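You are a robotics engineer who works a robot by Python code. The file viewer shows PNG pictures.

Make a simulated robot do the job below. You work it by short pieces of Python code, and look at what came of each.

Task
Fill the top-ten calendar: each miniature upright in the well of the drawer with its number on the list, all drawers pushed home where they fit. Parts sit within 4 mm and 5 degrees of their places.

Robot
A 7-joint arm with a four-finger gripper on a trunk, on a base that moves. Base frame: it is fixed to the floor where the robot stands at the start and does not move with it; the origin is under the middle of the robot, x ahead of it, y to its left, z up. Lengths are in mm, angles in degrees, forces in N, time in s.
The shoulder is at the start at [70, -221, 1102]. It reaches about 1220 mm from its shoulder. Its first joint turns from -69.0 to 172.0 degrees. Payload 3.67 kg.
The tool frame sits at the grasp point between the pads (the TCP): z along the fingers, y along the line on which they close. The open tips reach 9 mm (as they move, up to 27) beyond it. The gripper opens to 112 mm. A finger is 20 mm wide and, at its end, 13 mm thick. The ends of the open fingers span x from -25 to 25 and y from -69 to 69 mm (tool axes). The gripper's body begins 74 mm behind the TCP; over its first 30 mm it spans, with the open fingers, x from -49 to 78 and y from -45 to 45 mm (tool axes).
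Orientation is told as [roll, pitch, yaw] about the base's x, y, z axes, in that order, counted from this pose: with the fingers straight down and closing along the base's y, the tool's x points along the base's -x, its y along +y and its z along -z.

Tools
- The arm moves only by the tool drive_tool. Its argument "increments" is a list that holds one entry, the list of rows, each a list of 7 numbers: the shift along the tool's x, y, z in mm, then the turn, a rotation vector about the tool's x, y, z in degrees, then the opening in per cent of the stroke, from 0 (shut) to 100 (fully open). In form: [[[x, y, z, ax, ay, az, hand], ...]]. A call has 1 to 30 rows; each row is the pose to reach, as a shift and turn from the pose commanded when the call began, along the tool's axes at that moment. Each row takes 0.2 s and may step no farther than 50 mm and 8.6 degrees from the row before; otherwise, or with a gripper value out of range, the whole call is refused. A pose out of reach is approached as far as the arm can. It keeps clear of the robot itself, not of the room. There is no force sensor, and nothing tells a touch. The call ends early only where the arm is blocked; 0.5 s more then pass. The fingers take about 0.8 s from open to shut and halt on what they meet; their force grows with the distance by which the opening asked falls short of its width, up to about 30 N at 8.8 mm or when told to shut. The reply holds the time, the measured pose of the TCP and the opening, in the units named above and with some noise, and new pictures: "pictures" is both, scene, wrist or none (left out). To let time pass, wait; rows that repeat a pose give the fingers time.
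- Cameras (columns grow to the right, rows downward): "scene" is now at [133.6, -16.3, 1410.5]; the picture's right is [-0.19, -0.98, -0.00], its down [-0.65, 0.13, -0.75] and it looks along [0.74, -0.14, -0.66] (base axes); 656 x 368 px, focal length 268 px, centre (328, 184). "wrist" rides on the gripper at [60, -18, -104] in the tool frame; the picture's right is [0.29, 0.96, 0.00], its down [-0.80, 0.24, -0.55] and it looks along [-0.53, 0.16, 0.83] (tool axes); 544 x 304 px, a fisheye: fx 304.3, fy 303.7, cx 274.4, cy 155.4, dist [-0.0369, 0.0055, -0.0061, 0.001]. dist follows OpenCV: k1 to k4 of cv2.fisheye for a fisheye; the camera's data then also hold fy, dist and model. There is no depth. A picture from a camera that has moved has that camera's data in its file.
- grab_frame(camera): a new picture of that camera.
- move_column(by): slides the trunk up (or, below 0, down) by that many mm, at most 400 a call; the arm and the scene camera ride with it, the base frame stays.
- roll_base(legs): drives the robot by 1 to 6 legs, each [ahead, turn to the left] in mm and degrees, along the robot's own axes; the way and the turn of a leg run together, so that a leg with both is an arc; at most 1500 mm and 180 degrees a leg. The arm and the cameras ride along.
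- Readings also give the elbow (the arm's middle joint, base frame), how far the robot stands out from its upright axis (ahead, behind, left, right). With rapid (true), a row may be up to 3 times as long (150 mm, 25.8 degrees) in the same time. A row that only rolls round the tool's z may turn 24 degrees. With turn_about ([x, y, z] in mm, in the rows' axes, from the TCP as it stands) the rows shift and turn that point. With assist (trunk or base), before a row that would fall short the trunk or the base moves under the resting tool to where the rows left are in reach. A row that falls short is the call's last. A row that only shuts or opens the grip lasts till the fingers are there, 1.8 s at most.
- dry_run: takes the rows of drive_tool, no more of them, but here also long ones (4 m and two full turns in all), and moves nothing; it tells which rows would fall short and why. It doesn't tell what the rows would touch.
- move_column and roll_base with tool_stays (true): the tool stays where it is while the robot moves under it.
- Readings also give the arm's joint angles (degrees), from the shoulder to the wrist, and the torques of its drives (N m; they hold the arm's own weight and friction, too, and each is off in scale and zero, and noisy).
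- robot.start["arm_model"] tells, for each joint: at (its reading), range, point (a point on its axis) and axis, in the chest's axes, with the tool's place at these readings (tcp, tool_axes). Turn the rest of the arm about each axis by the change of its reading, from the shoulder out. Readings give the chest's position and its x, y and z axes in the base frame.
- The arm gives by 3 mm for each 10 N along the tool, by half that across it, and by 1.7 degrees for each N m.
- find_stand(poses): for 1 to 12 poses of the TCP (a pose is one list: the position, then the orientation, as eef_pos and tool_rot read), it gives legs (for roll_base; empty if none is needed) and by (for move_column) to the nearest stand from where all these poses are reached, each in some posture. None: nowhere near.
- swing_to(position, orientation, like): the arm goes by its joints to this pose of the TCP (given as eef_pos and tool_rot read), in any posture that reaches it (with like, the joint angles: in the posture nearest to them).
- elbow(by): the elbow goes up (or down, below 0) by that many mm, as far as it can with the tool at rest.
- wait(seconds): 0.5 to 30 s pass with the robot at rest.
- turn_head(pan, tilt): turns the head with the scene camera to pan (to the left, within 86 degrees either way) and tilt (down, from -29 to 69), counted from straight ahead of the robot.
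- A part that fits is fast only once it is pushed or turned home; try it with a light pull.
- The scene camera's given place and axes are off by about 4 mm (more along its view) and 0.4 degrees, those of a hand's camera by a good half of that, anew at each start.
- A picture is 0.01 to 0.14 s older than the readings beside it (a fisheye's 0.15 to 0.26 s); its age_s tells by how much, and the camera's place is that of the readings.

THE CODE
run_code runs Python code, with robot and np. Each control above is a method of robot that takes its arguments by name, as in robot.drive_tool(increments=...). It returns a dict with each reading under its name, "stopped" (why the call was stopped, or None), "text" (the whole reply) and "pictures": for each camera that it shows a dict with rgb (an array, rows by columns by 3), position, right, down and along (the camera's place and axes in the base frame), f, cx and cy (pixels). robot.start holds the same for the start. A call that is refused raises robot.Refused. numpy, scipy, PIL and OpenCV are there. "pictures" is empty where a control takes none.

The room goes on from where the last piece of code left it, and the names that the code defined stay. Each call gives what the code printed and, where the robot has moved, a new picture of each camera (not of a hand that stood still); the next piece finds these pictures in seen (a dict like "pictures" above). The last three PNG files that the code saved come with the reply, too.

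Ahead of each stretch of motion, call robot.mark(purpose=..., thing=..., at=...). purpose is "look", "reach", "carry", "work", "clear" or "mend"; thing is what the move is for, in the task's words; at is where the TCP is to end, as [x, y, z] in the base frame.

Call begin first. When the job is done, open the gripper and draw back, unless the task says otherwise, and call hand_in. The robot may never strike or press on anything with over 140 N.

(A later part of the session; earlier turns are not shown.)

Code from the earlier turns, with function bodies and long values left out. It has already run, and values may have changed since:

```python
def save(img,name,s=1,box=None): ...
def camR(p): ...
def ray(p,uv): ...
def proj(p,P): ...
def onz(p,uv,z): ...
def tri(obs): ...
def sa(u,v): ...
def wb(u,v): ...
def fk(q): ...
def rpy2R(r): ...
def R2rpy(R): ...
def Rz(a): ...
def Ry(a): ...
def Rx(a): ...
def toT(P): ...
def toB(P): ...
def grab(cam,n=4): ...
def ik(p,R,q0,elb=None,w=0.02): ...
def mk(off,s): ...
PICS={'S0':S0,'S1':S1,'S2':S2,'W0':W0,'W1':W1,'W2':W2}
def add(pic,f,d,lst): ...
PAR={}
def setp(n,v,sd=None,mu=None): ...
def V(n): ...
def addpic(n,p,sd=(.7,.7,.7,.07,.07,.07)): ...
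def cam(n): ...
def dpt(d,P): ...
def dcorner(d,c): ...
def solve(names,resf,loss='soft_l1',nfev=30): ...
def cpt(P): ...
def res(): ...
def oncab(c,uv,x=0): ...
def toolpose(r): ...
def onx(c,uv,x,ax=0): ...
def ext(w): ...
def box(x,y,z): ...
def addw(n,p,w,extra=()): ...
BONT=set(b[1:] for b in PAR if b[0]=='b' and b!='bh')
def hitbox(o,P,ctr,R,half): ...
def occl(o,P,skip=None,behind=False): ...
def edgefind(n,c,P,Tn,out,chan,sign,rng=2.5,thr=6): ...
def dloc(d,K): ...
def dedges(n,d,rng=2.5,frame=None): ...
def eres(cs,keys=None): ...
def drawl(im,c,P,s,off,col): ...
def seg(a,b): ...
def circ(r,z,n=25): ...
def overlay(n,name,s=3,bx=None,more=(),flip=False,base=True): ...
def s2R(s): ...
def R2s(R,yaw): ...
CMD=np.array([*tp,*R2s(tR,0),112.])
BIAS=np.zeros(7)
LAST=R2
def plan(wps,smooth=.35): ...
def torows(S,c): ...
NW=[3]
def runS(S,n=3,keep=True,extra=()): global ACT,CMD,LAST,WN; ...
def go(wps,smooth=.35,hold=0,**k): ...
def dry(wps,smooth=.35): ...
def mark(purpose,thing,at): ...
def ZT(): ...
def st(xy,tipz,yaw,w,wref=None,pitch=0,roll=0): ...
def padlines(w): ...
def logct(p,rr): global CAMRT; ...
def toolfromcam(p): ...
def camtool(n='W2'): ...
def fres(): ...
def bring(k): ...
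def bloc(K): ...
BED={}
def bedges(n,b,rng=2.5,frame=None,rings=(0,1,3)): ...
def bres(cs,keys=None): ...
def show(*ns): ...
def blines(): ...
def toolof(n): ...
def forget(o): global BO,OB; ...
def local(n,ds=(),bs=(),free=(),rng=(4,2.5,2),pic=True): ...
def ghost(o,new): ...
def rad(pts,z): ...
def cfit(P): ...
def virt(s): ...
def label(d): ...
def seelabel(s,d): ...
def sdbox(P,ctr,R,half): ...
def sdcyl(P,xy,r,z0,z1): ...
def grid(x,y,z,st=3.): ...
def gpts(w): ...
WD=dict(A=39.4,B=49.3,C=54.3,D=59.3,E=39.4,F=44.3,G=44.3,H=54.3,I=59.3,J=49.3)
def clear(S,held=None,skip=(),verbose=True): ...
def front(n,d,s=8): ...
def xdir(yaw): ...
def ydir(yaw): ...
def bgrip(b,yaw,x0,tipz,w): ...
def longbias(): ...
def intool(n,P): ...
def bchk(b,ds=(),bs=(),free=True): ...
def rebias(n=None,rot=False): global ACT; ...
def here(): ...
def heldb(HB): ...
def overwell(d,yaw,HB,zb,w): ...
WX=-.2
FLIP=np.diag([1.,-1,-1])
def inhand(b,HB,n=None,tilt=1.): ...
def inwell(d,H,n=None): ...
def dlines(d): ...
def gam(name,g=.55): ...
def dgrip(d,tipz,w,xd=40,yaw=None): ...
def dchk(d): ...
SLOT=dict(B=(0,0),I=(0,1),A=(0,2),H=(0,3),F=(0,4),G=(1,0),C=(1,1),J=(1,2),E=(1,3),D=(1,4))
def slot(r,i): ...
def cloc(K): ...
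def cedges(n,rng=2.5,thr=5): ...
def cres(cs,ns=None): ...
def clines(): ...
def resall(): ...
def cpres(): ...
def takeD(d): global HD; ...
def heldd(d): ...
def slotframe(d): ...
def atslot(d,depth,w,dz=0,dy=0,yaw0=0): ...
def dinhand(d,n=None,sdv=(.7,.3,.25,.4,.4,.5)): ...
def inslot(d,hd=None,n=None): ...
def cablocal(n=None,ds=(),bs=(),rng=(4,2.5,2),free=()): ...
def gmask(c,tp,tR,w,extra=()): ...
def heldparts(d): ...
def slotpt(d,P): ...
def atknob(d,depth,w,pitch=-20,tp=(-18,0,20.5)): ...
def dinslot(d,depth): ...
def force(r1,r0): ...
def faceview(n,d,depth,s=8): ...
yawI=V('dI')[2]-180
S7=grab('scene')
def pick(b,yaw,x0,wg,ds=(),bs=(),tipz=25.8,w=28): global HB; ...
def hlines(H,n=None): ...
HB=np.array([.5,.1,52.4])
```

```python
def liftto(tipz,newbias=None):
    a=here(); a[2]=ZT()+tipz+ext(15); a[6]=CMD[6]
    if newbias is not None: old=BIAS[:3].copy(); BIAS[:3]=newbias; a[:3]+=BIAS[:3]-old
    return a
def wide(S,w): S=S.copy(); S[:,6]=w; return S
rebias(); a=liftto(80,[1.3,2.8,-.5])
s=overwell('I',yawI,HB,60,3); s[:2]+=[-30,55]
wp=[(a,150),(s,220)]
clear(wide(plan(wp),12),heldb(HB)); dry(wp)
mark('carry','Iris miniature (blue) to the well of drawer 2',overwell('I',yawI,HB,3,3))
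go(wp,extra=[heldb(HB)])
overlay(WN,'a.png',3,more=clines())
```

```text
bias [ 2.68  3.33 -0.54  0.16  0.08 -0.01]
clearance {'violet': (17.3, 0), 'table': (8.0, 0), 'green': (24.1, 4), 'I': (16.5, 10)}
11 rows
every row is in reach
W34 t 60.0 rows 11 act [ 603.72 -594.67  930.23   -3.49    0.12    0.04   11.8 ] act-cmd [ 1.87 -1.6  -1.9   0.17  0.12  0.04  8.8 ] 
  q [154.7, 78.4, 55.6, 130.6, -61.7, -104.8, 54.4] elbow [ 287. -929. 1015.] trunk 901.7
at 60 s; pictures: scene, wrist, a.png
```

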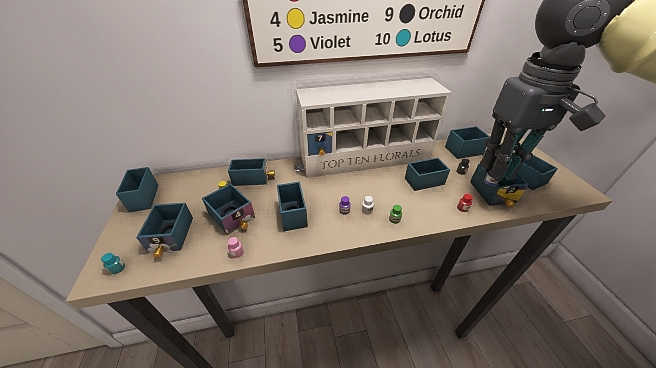

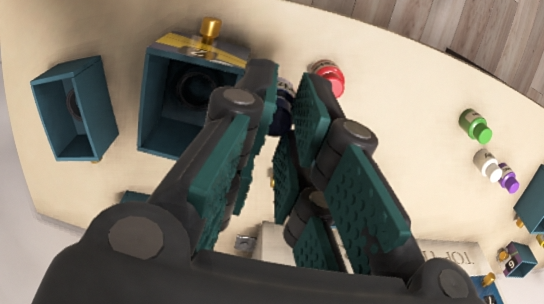

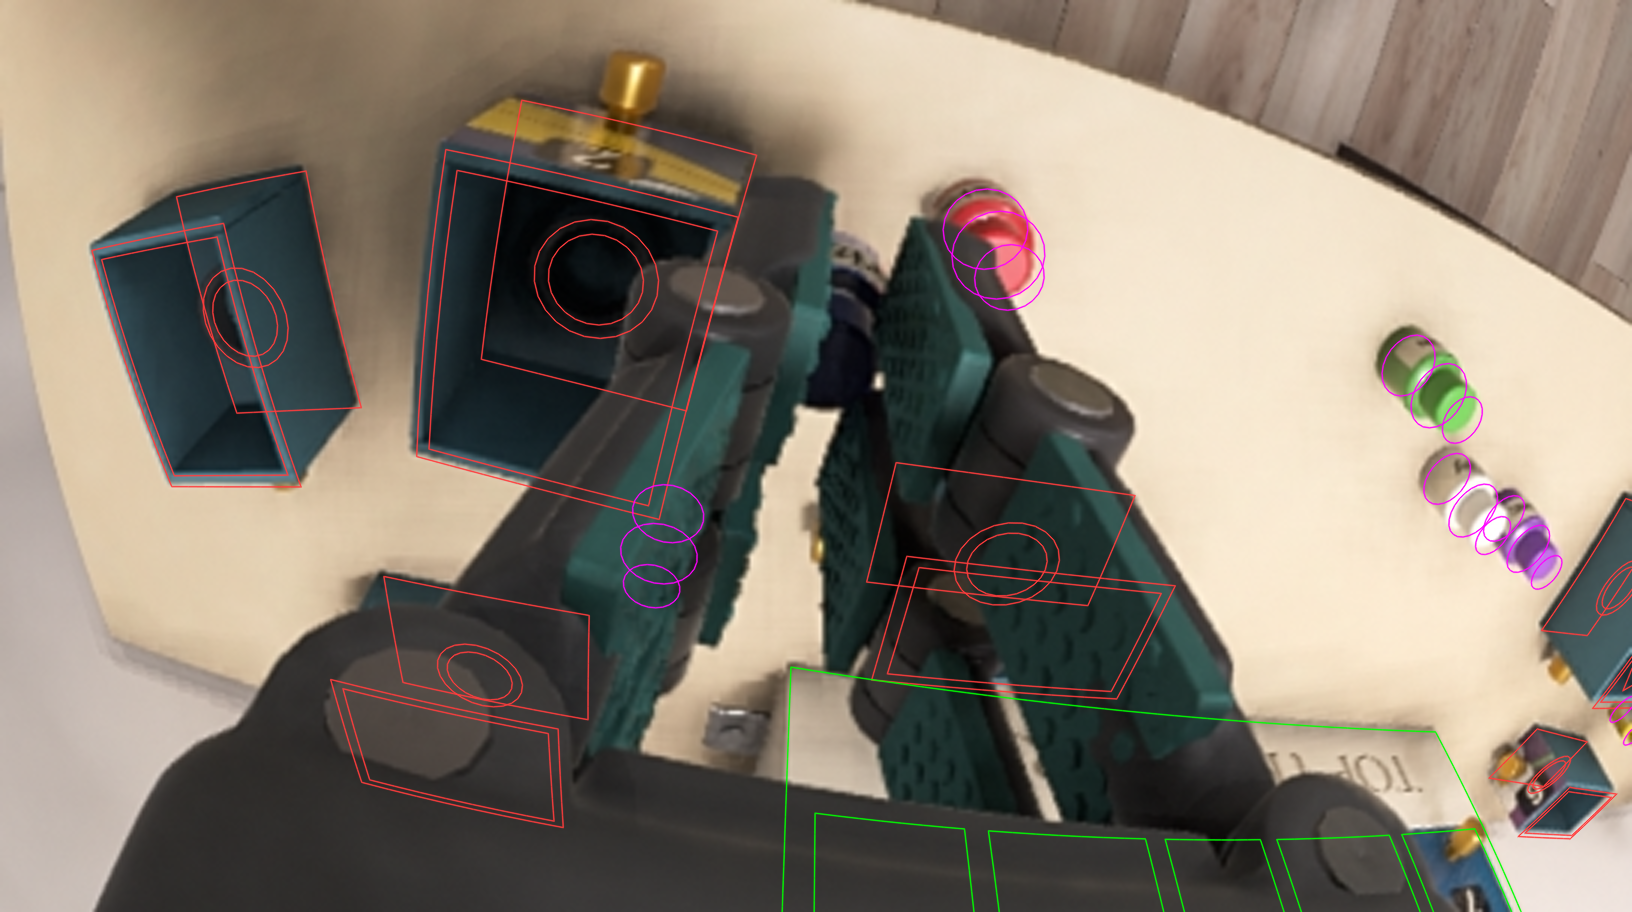

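```python
for d in 'ABCDEFGHIJ': PAR['s'+d][1][:]=[WD[d],50.4 if SLOT[d][0]==0 else 41.6]; PAR['s'+d][2][:]=.15; PAR['s'+d][0][:]=PAR['s'+d][1]
local(WN,ds='IJFE',bs=['red','green','white','violet'],free=['dI','dJ','bred'],rng=(6,4,2.5,2))
overlay(WN,'a.png',3,more=clines()); save(np.hstack([front(WN,'I'),front('S2','I'),front(S7,'I')]),'b.png')
print(toolof(WN)[0]-CMD[:3])
```

```text
[[36, 127, 32, 102, 12, 48, 22, 32]] rms 0.64 {'pW34': array([ 1.12,  1.76,  0.15, -0.  ,  0.15,  0.18]), 'dI': array([ 631.93, -644.7 ,  176.28]), 'dJ': array([ 661.37, -748.19,   14.03]), 'bred': array([ 606.33, -551.44])}
[ 3.05  0.16 -1.05]
at 60 s; pictures: a.png, b.png
```

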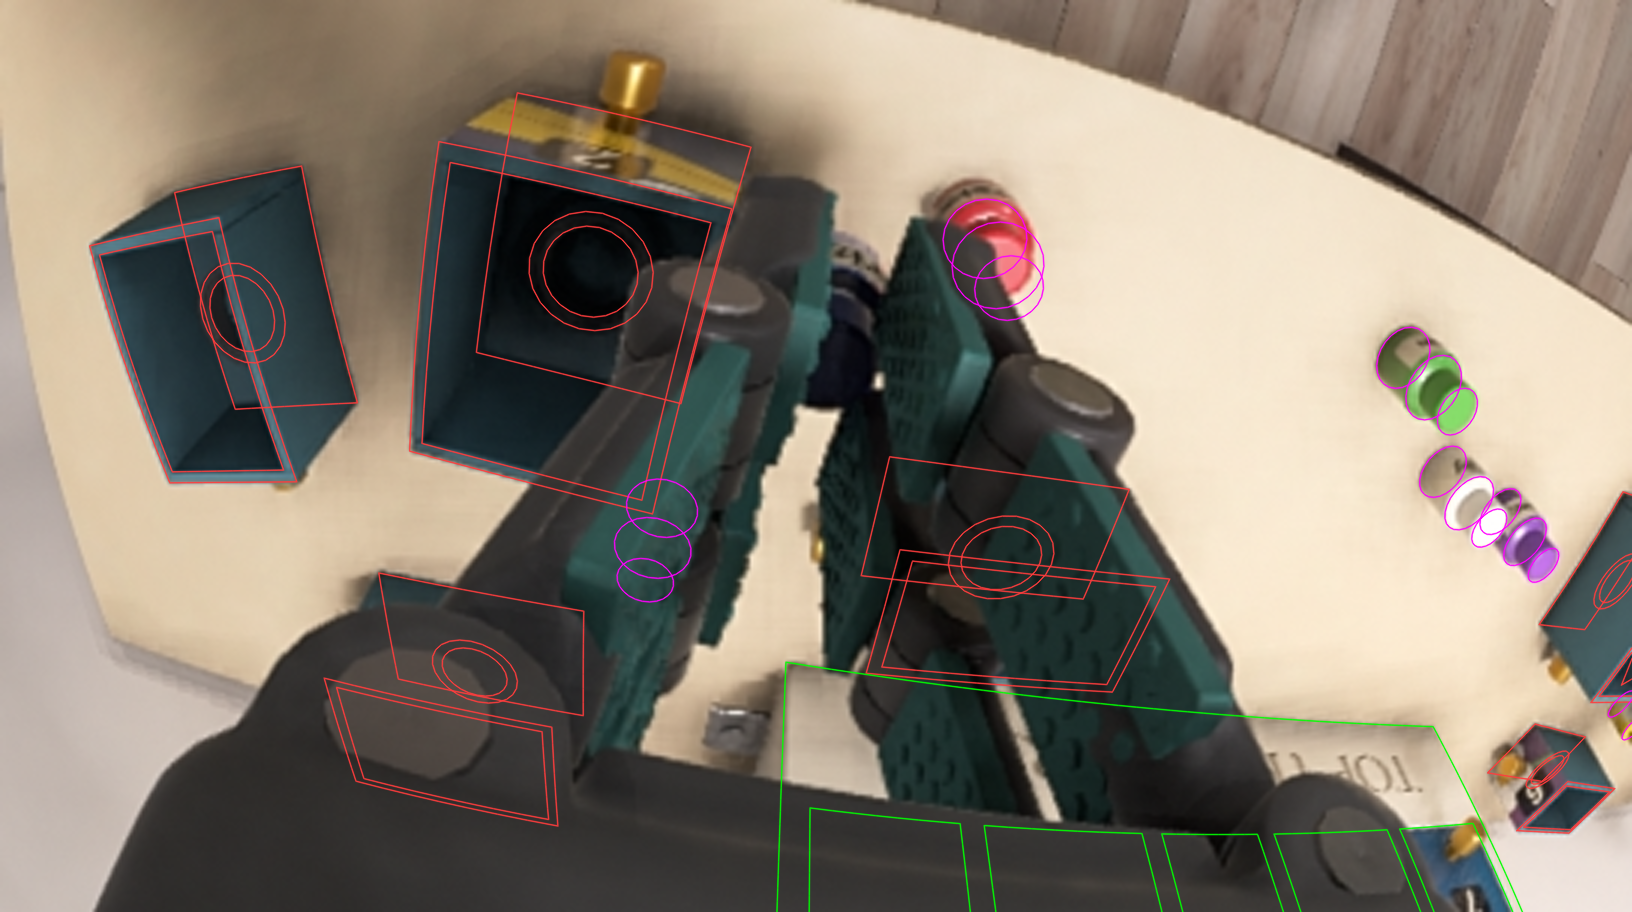

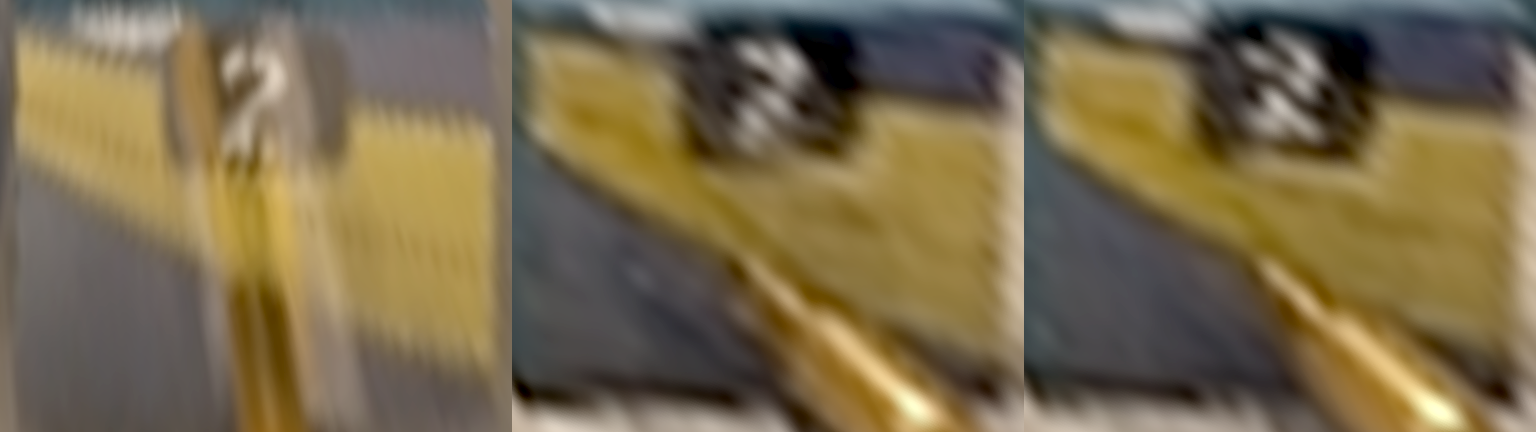

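```python
BED.pop((WN,'red'),None); PAR['bred'][0]=np.array([602.5,-553.])
rebias(); yawI=V('dI')[2]-180
wp=[(overwell('I',yawI,HB,58,3),110),(overwell('I',yawI,HB,16,3),55)]
clear(wide(plan(wp),12),heldb(HB)); clear(overwell('I',yawI,HB,3,17)-BIAS)
go(wp,extra=[heldb(HB)])
local(WN,ds='IJFG',bs=['red','green','white'],free=['dI','dJ','bred'],rng=(5,3,2))
inwell('I',HB)
overlay(WN,'a.png',3,more=hlines(HB)); gam('a.png',.6)
```

```text
bias [ 3.05  0.16 -1.05  0.1   0.18  0.26]
clearance {'I': (6.9, 2), 'table': (16.0, 8)}
clearance {'I': (2.8, 0)}
W35 t 62.2 rows 9 act [ 631.08 -642.01  885.94   -3.51    0.2     0.05   11.8 ] act-cmd [ 1.51  2.99 -2.73  0.31  0.2   0.05  8.8 ] 
  q [152.5, 82.8, 51.9, 127.9, -69.4, -104.7, 47.5] elbow [ 275. -938.  974.] trunk 901.7
[[23, 102, 0, 39, 48, 0, 0]] rms 0.64 {'pW35': array([-0.63,  1.29,  0.38, -0.13,  0.05,  0.1 ]), 'dI': array([ 631.94, -644.77,  176.39]), 'dJ': array([ 661.34, -748.03,   13.94]), 'bred': array([ 602.26, -556.18])}
bottle bottom rel. well [ 0.22 -2.91 14.86] yaw [-179.96    0.1     0.18]
at 62 s; pictures: scene, wrist, a.png
```

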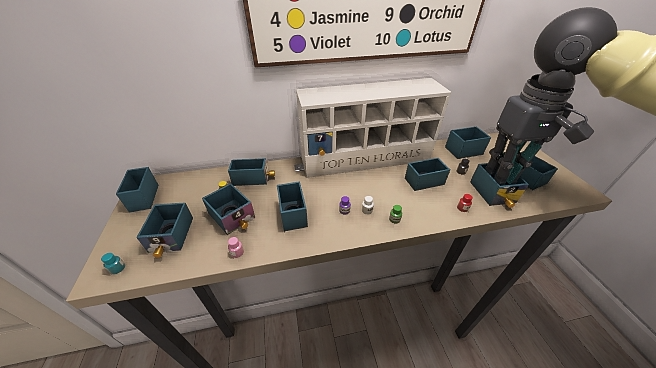

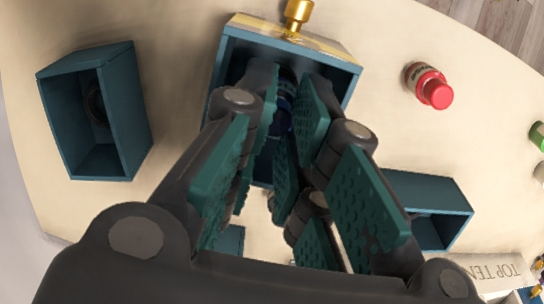

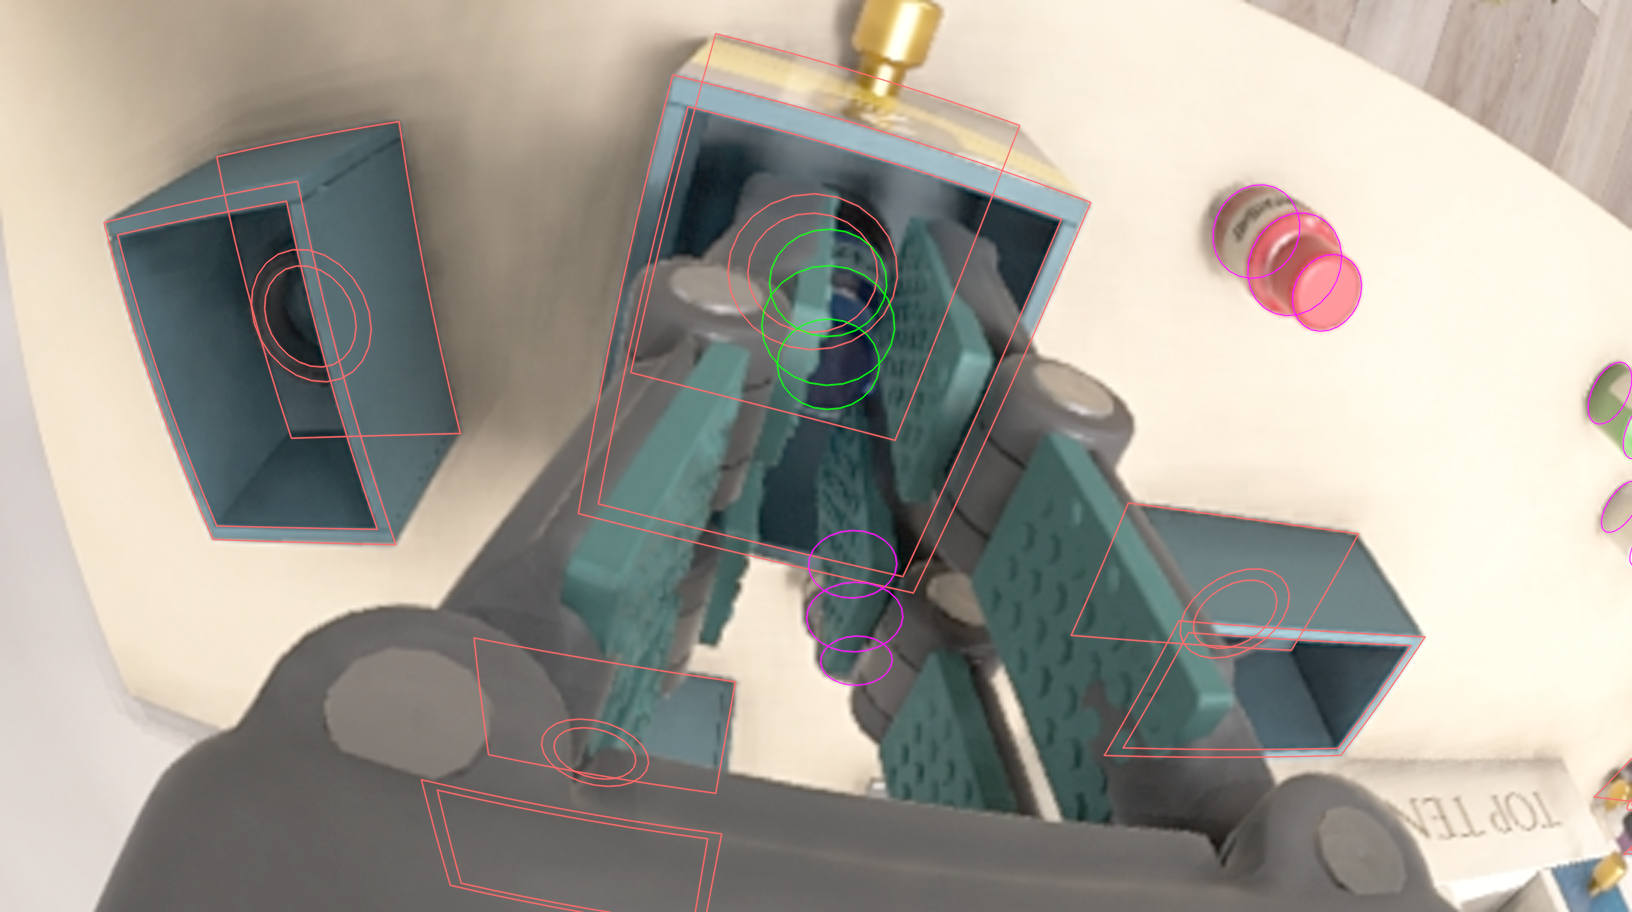

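```python
rebias()
go([(overwell('I',yawI,HB,14.5,3),12)],smooth=.2,extra=[heldb(HB)])
local(WN,ds='IJG',bs=['red'],rng=(4,2.5,2)); p=inwell('I',HB); r0=LAST
if np.hypot(*p[:2])<.9:
    rebias(); go([(overwell('I',yawI,HB,1.,3),25)],smooth=.2,extra=[heldb(HB)])
    local(WN,ds='IJG',bs=['red'],rng=(4,2.5,2)); p=inwell('I',HB); print('force',force(LAST,r0))
overlay(WN,'a.png',6,(170,0,400,210),more=hlines(HB)); gam('a.png',.5)
```

```text
bias [ 3.11  2.83 -2.19  0.26  0.1   0.18]
W36 t 62.9 rows 3 act [ 631.07 -644.87  887.66   -3.55    0.18    0.02   11.8 ] act-cmd [ 1.54  2.88 -0.66  0.27  0.18  0.02  8.8 ] 
  q [152.7, 83.1, 52.0, 127.7, -69.5, -105.1, 47.3] elbow [ 274. -937.  974.] trunk 901.7
[[24, 97, 42, 46]] rms 0.77 {'pW36': array([ 0.  ,  0.57,  1.66, -0.14,  0.1 ,  0.08])}
bottle bottom rel. well [ 0.14 -0.8  15.12] yaw [-179.96    0.08    0.18]
bias [ 3.08  3.47 -1.57  0.26  0.08  0.18]
W37 t 63.9 rows 4 act [ 631.48 -646.27  875.86   -3.46    0.15   -0.07   11.8 ] act-cmd [ 1.93  2.12  1.66  0.37  0.15 -0.07  8.8 ] 
  q [152.1, 83.8, 51.3, 128.3, -70.8, -104.6, 47.1] elbow [ 273. -942.  970.] trunk 901.8
[[21, 95, 43, 46]] rms 0.97 {'pW37': array([-0.61,  0.75,  0.3 , -0.06,  0.05,  0.17])}
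bottle bottom rel. well [0.19 1.56 4.46] yaw [-179.97    0.13    0.08]
force [ 0.5  2.9 -8.2]
at 64 s; pictures: scene, wrist, a.png
```

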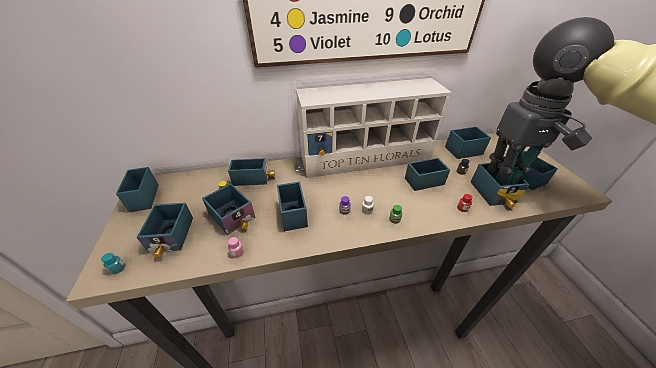

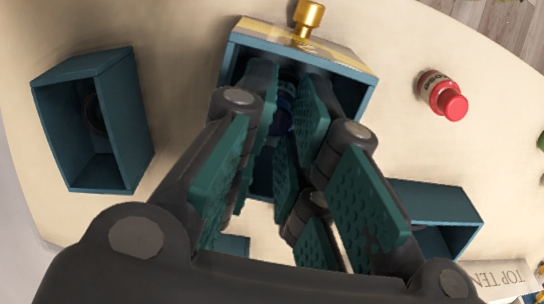

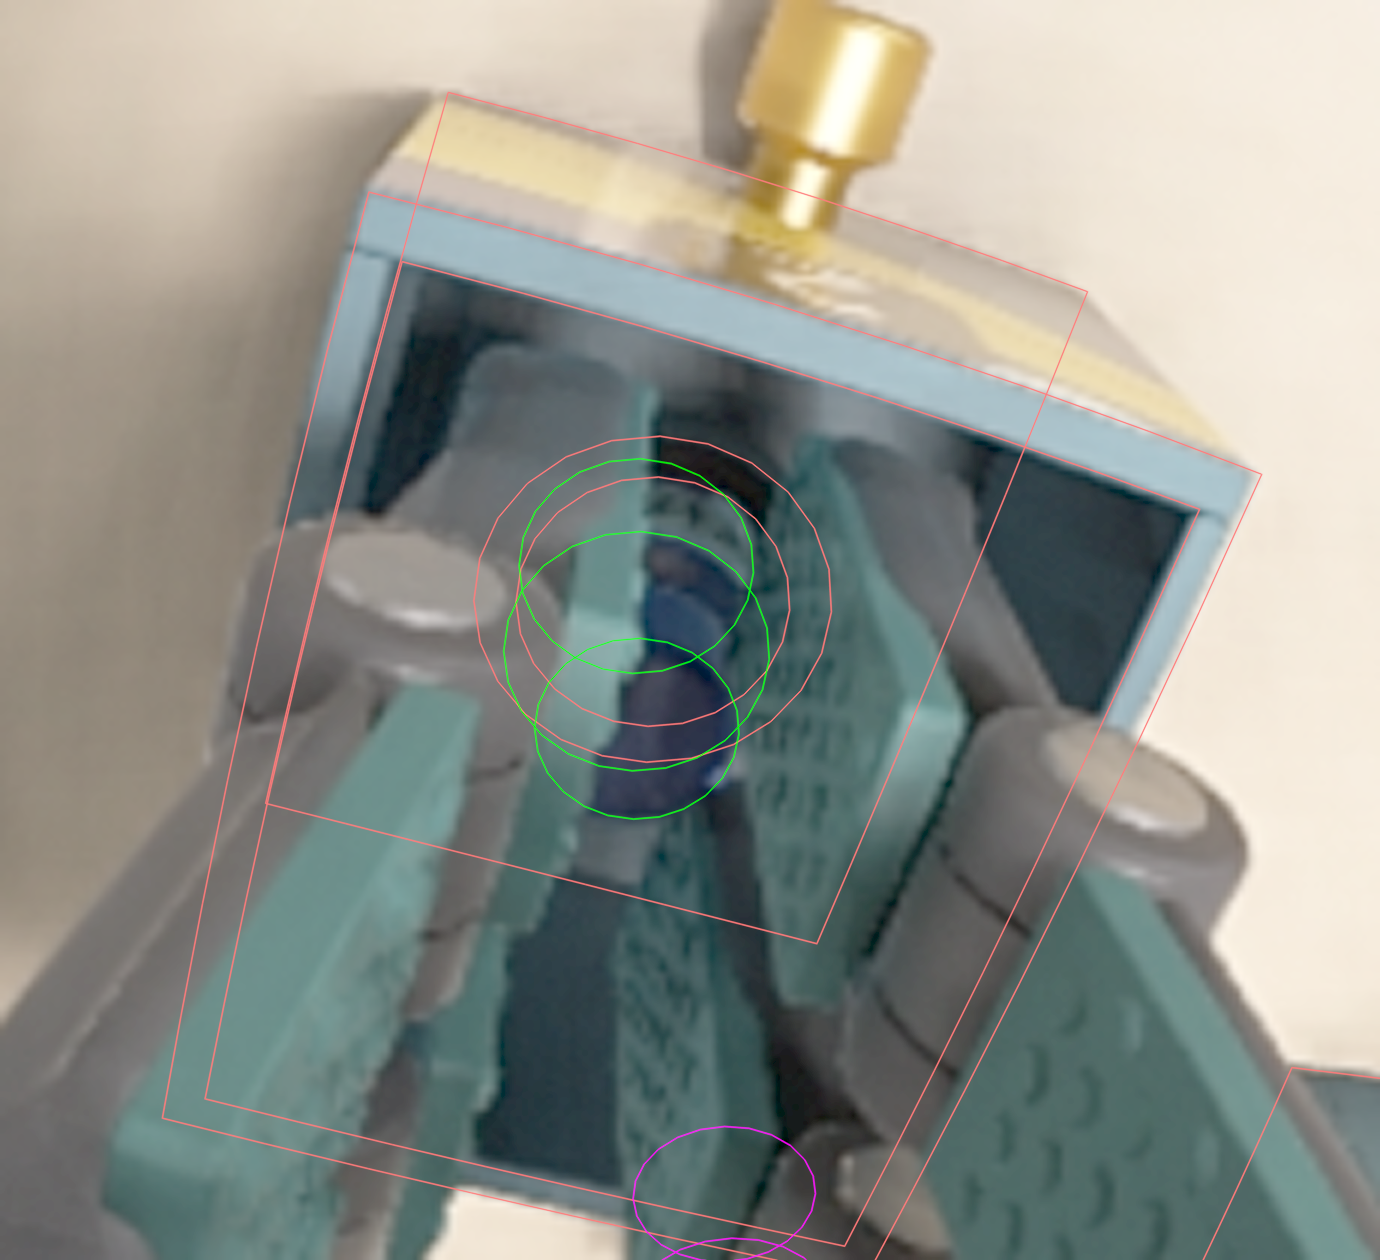

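```python
s=CMD.copy(); s[2]+=7; nA=WN
runS(np.array([(s+CMD)/2,s,s]),extra=[heldb(HB)])
local(WN,ds='JG',bs=['red'],rng=(4,2.5,2)); p=inwell('I',HB); print('force',force(LAST,r0))
save(np.hstack([PICS[nA]['rgb'][0:150,200:390],PICS[WN]['rgb'][0:150,200:390]]),'b.png',4); gam('b.png',.5)
overlay(WN,'a.png',6,(170,0,400,210),more=hlines(HB)); gam('a.png',.5)
```

```text
W38 t 64.9 rows 3 act [ 629.89 -646.62  878.44   -3.41    0.13    0.11   11.8 ] act-cmd [ 0.34  1.77 -2.76  0.42  0.13  0.11  8.8 ] 
  q [152.4, 83.6, 51.5, 128.1, -70.2, -104.8, 47.1] elbow [ 272. -942.  966.] trunk 901.7
[[92, 42, 48]] rms 0.78 {'pW38': array([-0.85,  1.53,  0.81, -0.11,  0.04,  0.14])}
bottle bottom rel. well [0.63 1.82 7.09] yaw [-179.9     0.06    0.25]
force [0.3 0.9 0.5]
at 65 s; pictures: scene, wrist, b.png, a.png
```

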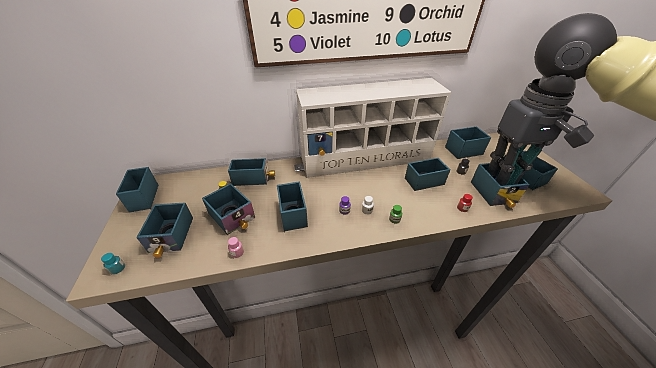

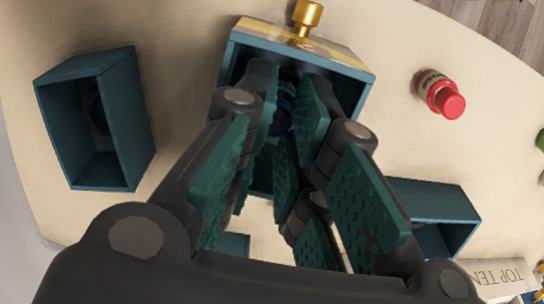

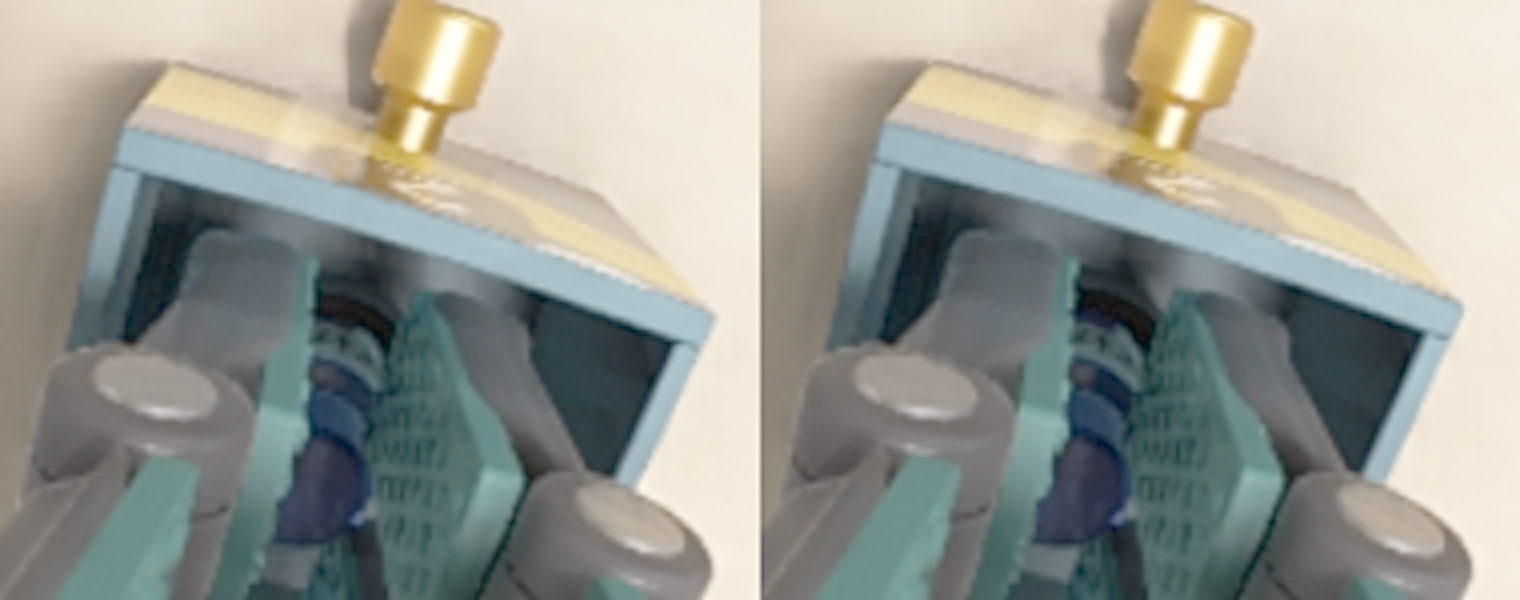

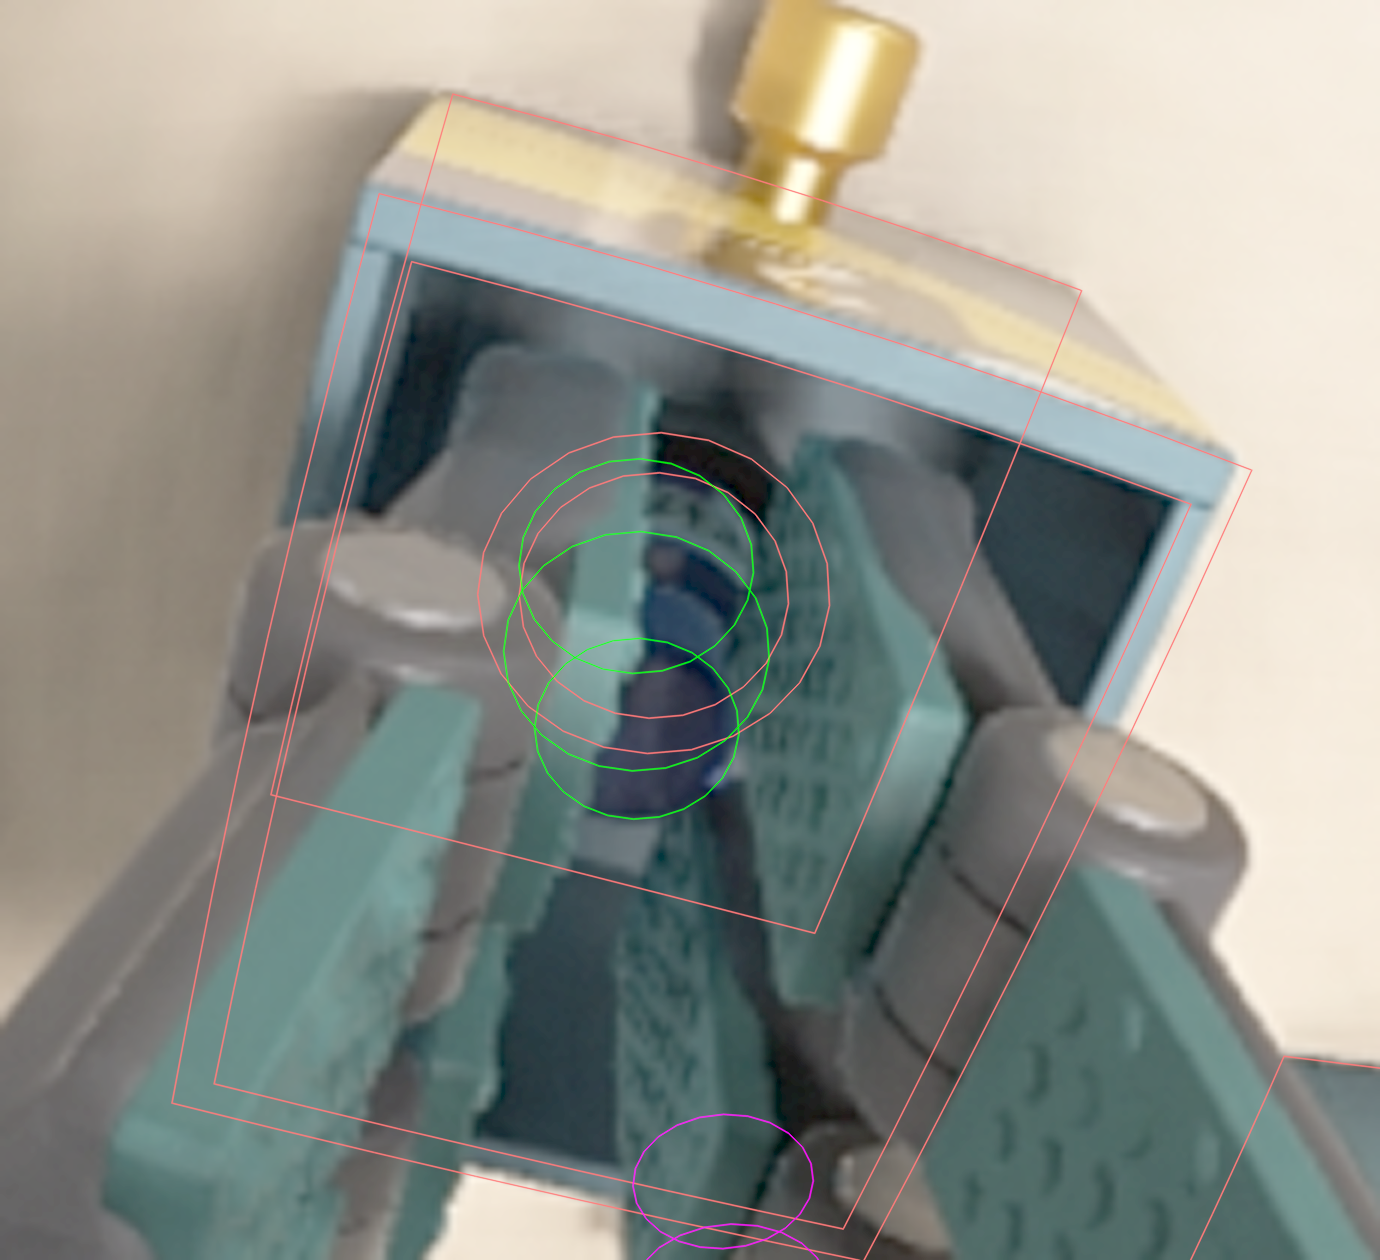

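```python
s=CMD.copy(); s[2]-=10.5; s[1]+=.7
runS(np.vstack([np.linspace(CMD,s,4)[1:],s]),extra=[heldb(HB)])
ghost('I','I0')
local(WN,ds='IJG',bs=['red'],free=['dI'],rng=(4,2.5,2)); p=inwell('I',HB); print('force',force(LAST,r0))
save(np.hstack([PICS[nA]['rgb'][0:150,200:390],PICS[WN]['rgb'][0:150,200:390]]),'b.png',4); gam('b.png',.5)
```

```text
W39 t 65.8 rows 4 act [ 631.23 -644.97  875.86   -3.46   -0.12   -0.     11.8 ] act-cmd [ 1.68  2.72  5.16  0.36 -0.12 -0.    8.8 ] 
  q [152.2, 83.8, 51.1, 128.5, -70.9, -104.4, 47.1] elbow [ 273. -941.  963.] trunk 902.7
[[24, 92, 40, 48]] rms 0.69 {'pW39': array([-0.9 , -0.18,  1.46, -0.02, -0.02,  0.08]), 'dI': array([ 631.32, -646.07,  176.14])}
bottle bottom rel. well [-0.21 -0.53  2.94] yaw [-179.67   -0.13    0.03]
force [  1.2   1.  -20.3]
at 66 s; pictures: scene, wrist, b.png
```

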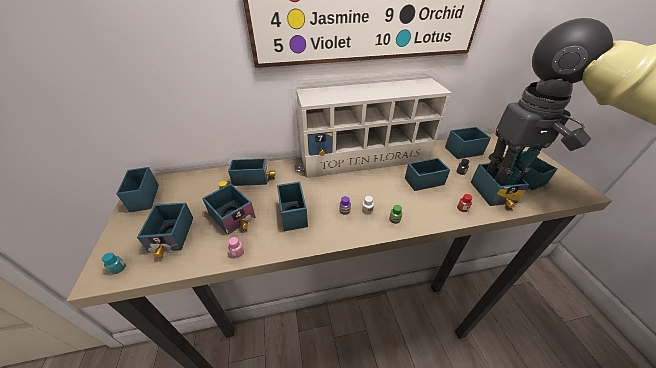

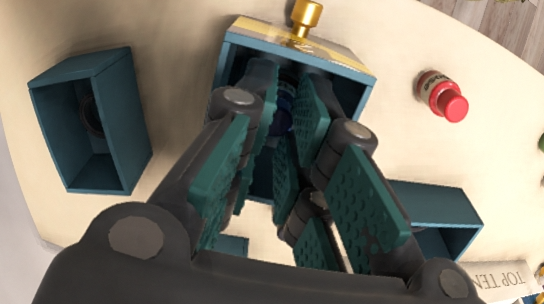

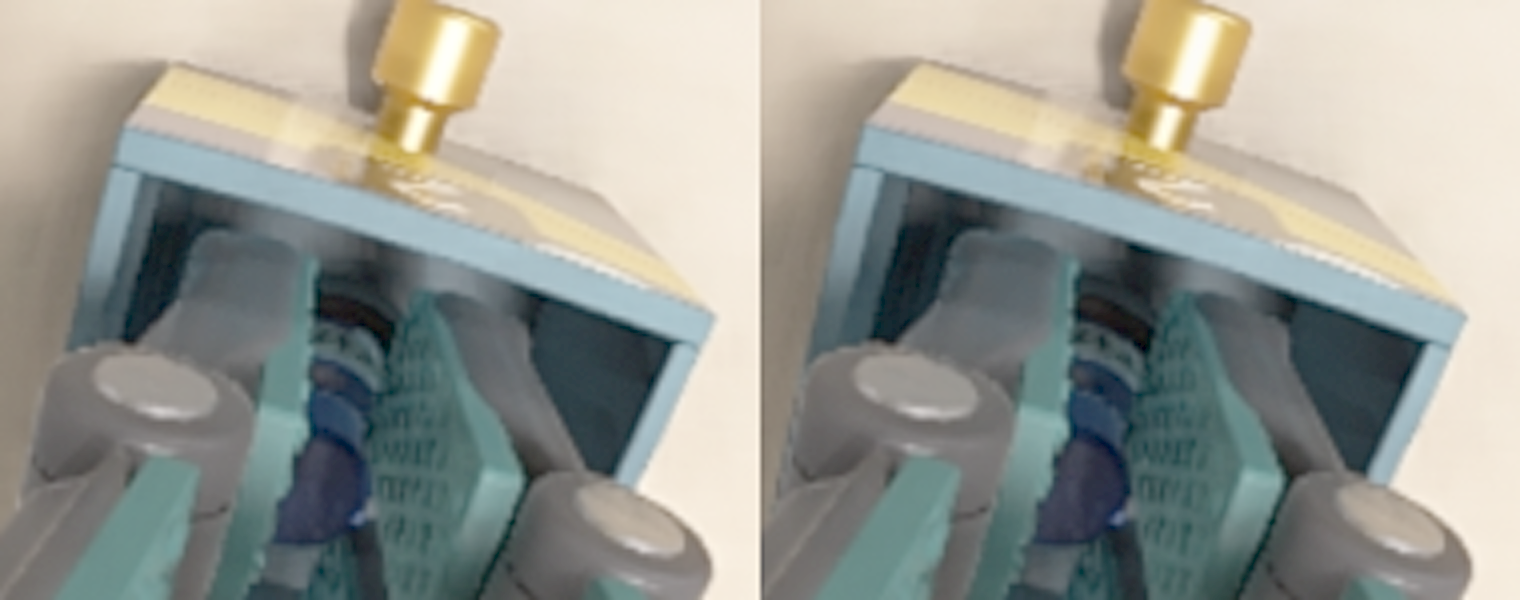

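```python
s=CMD.copy(); s[2]+=10.5; nA=WN
runS(np.array([(s+CMD)/2,s,s]),extra=[heldb(HB)])
local(WN,ds='JG',bs=['red'],rng=(4,2.5,2)); p=inwell('I',HB); print('force',force(LAST,r0))
save(np.vstack([np.hstack([PICS[a]['rgb'][0:150,200:390],PICS[b]['rgb'][0:150,200:390]]) for a,b in (('W37','W38'),(nA,WN))]),'b.png',4); gam('b.png',.5)
overlay(WN,'a.png',6,(170,0,400,210),more=hlines(HB)); gam('a.png',.5)
```

```text
W40 t 66.6 rows 3 act [ 630.85 -644.65  880.92   -3.53    0.1    -0.03   11.8 ] act-cmd [ 1.3   3.04 -0.28  0.29  0.1  -0.03  8.8 ] 
  q [152.5, 83.4, 51.4, 128.1, -70.1, -104.6, 47.2] elbow [ 273. -941.  971.] trunk 901.8
[[98, 41, 48]] rms 0.79 {'pW40': array([-1.14, -0.4 ,  3.25, -0.07,  0.09,  0.11])}
bottle bottom rel. well [-0.45 -1.17  6.44] yaw [-179.72    0.08    0.13]
force [ 0.3  0.9 -0.7]
at 67 s; pictures: scene, wrist, b.png, a.png
```

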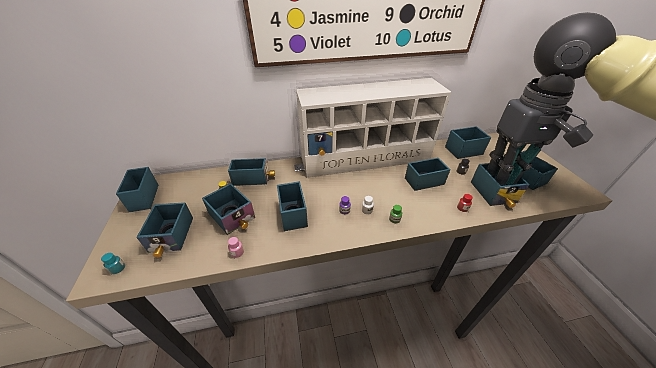

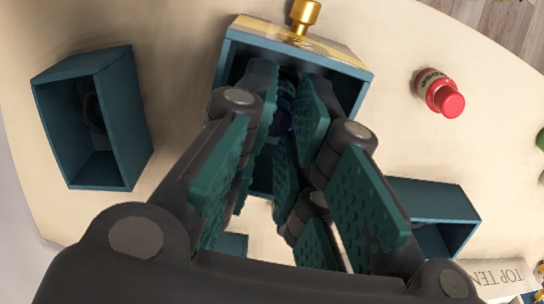

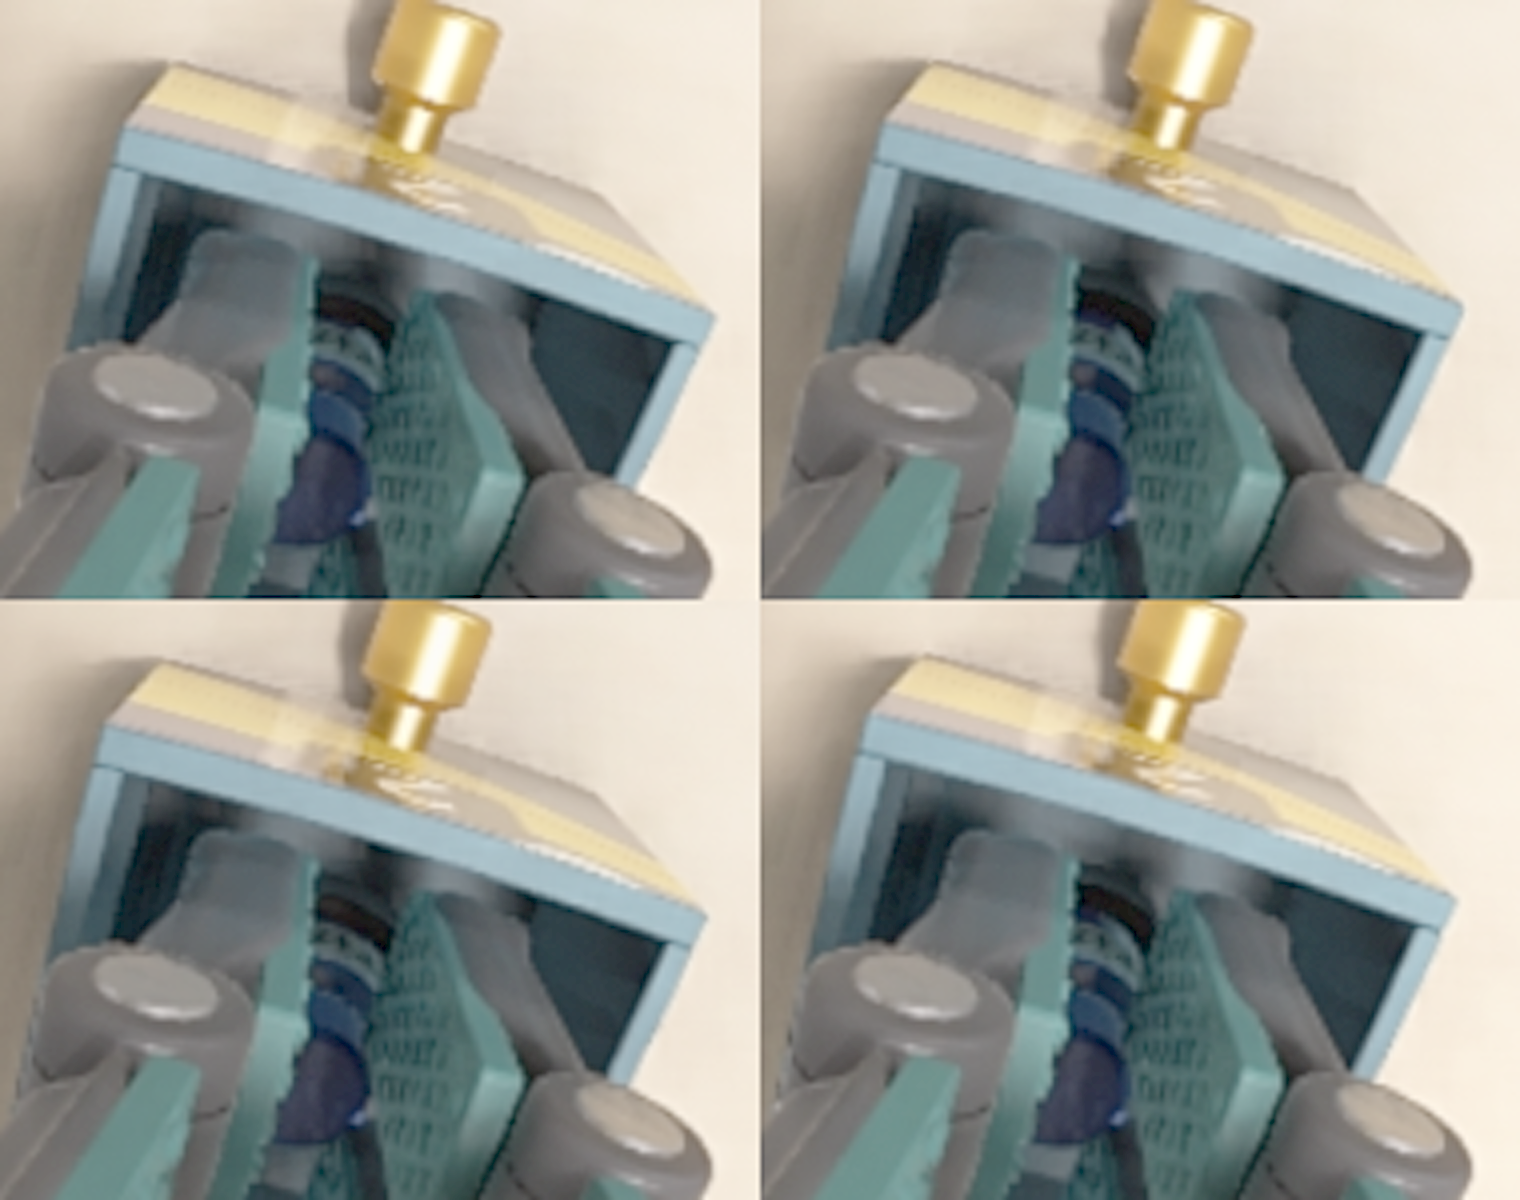

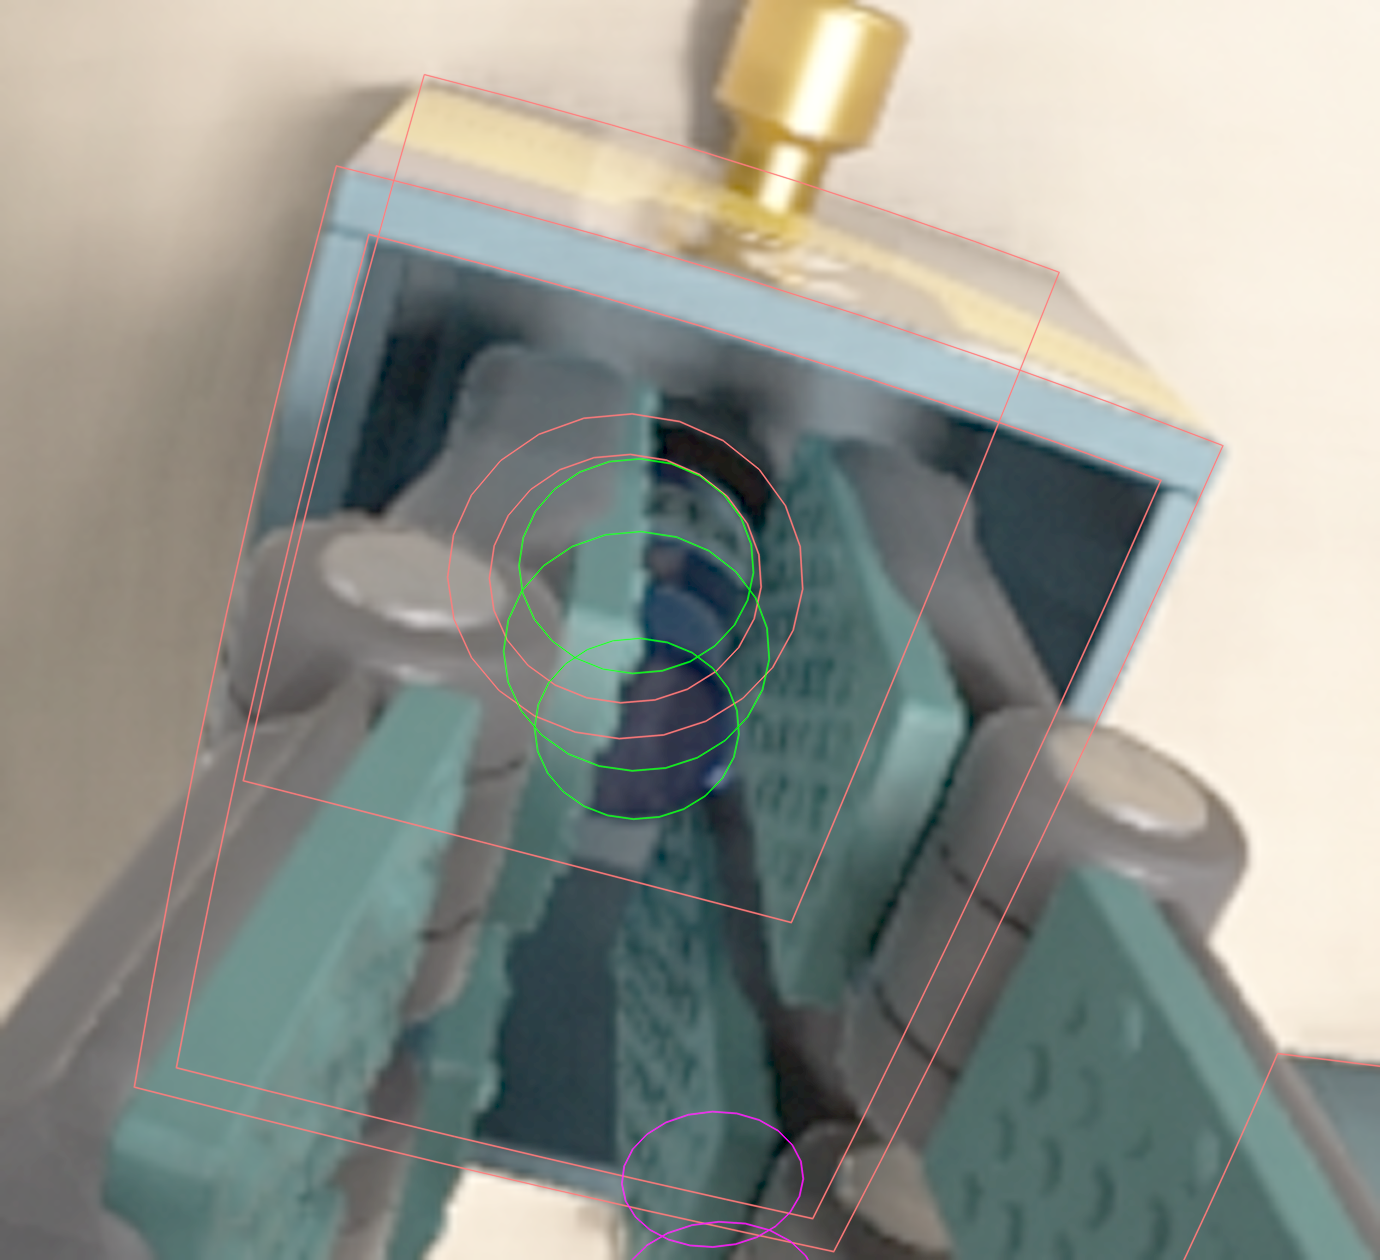

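```python
rebias(); wq=CMD[6]
a=here(); a[2]-=3.3; a[1]-=.5; a2=a.copy(); a2[6]=16.5
runS(np.array([a,a,a2])-BIAS,n=1)
mark('clear','Iris miniature (blue)',a2+[0,0,30,0,0,0,0])
b=a2.copy(); b[2]=ZT()+59+ext(16)
g=dgrip('I',60,70); g2=dgrip('I',44,70)
wp=[(b,80),(g,90),(g2,60)]
clear(plan(wp,.25)); clear(dgrip('I',28,70)-BIAS)
mark('reach','drawer 2',dgrip('I',28,70))
go(wp,smooth=.25)
ghost('I','I1'); local(WN,ds='IJG',bs=['red','green'],free=['dI'],rng=(4,2.5,2)); dchk('I')
overlay(WN,'a.png',3,more=[dpt('I',l+[WX,0,3.3]) for l in blines()]); gam('a.png',.7)
```

```text
bias [ 3.05  2.49 -3.14  0.25  0.08  0.13]
W41 t 67.5 rows 3 act [ 631.27 -645.6   876.71   -3.99    0.14    0.05   16.  ] act-cmd [ 1.72  2.59 -1.19 -0.17  0.14  0.05 -0.5 ] 
  q [152.4, 83.6, 51.1, 128.2, -70.4, -104.5, 47.6] elbow [ 274. -938.  969.] trunk 902.0
clearance {'I': (3.5, 1)}
clearance {'I': (5.3, 0)}
W42 t 69.4 rows 7 act [ 588.79 -643.07  890.25   -4.01   -0.03    0.27   69.5 ] act-cmd [ 0.43  2.8  -1.26 -0.06 -0.03  0.27 -0.5 ] 
  q [156.0, 87.4, 52.8, 132.0, -67.9, -109.0, 50.2] elbow [ 252. -944.  940.] trunk 902.0
[[51, 44, 0, 0, 39]] rms 0.69 {'pW42': array([ 0.46,  1.64,  1.07, -0.12,  0.03,  0.05]), 'dI': array([ 631.08, -644.87,  176.49])}
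TCP in drawer [40.39 -0.31 46.03] yaw [-0.53 -0.13  0.36]
at 69 s; pictures: scene, wrist, a.png
```

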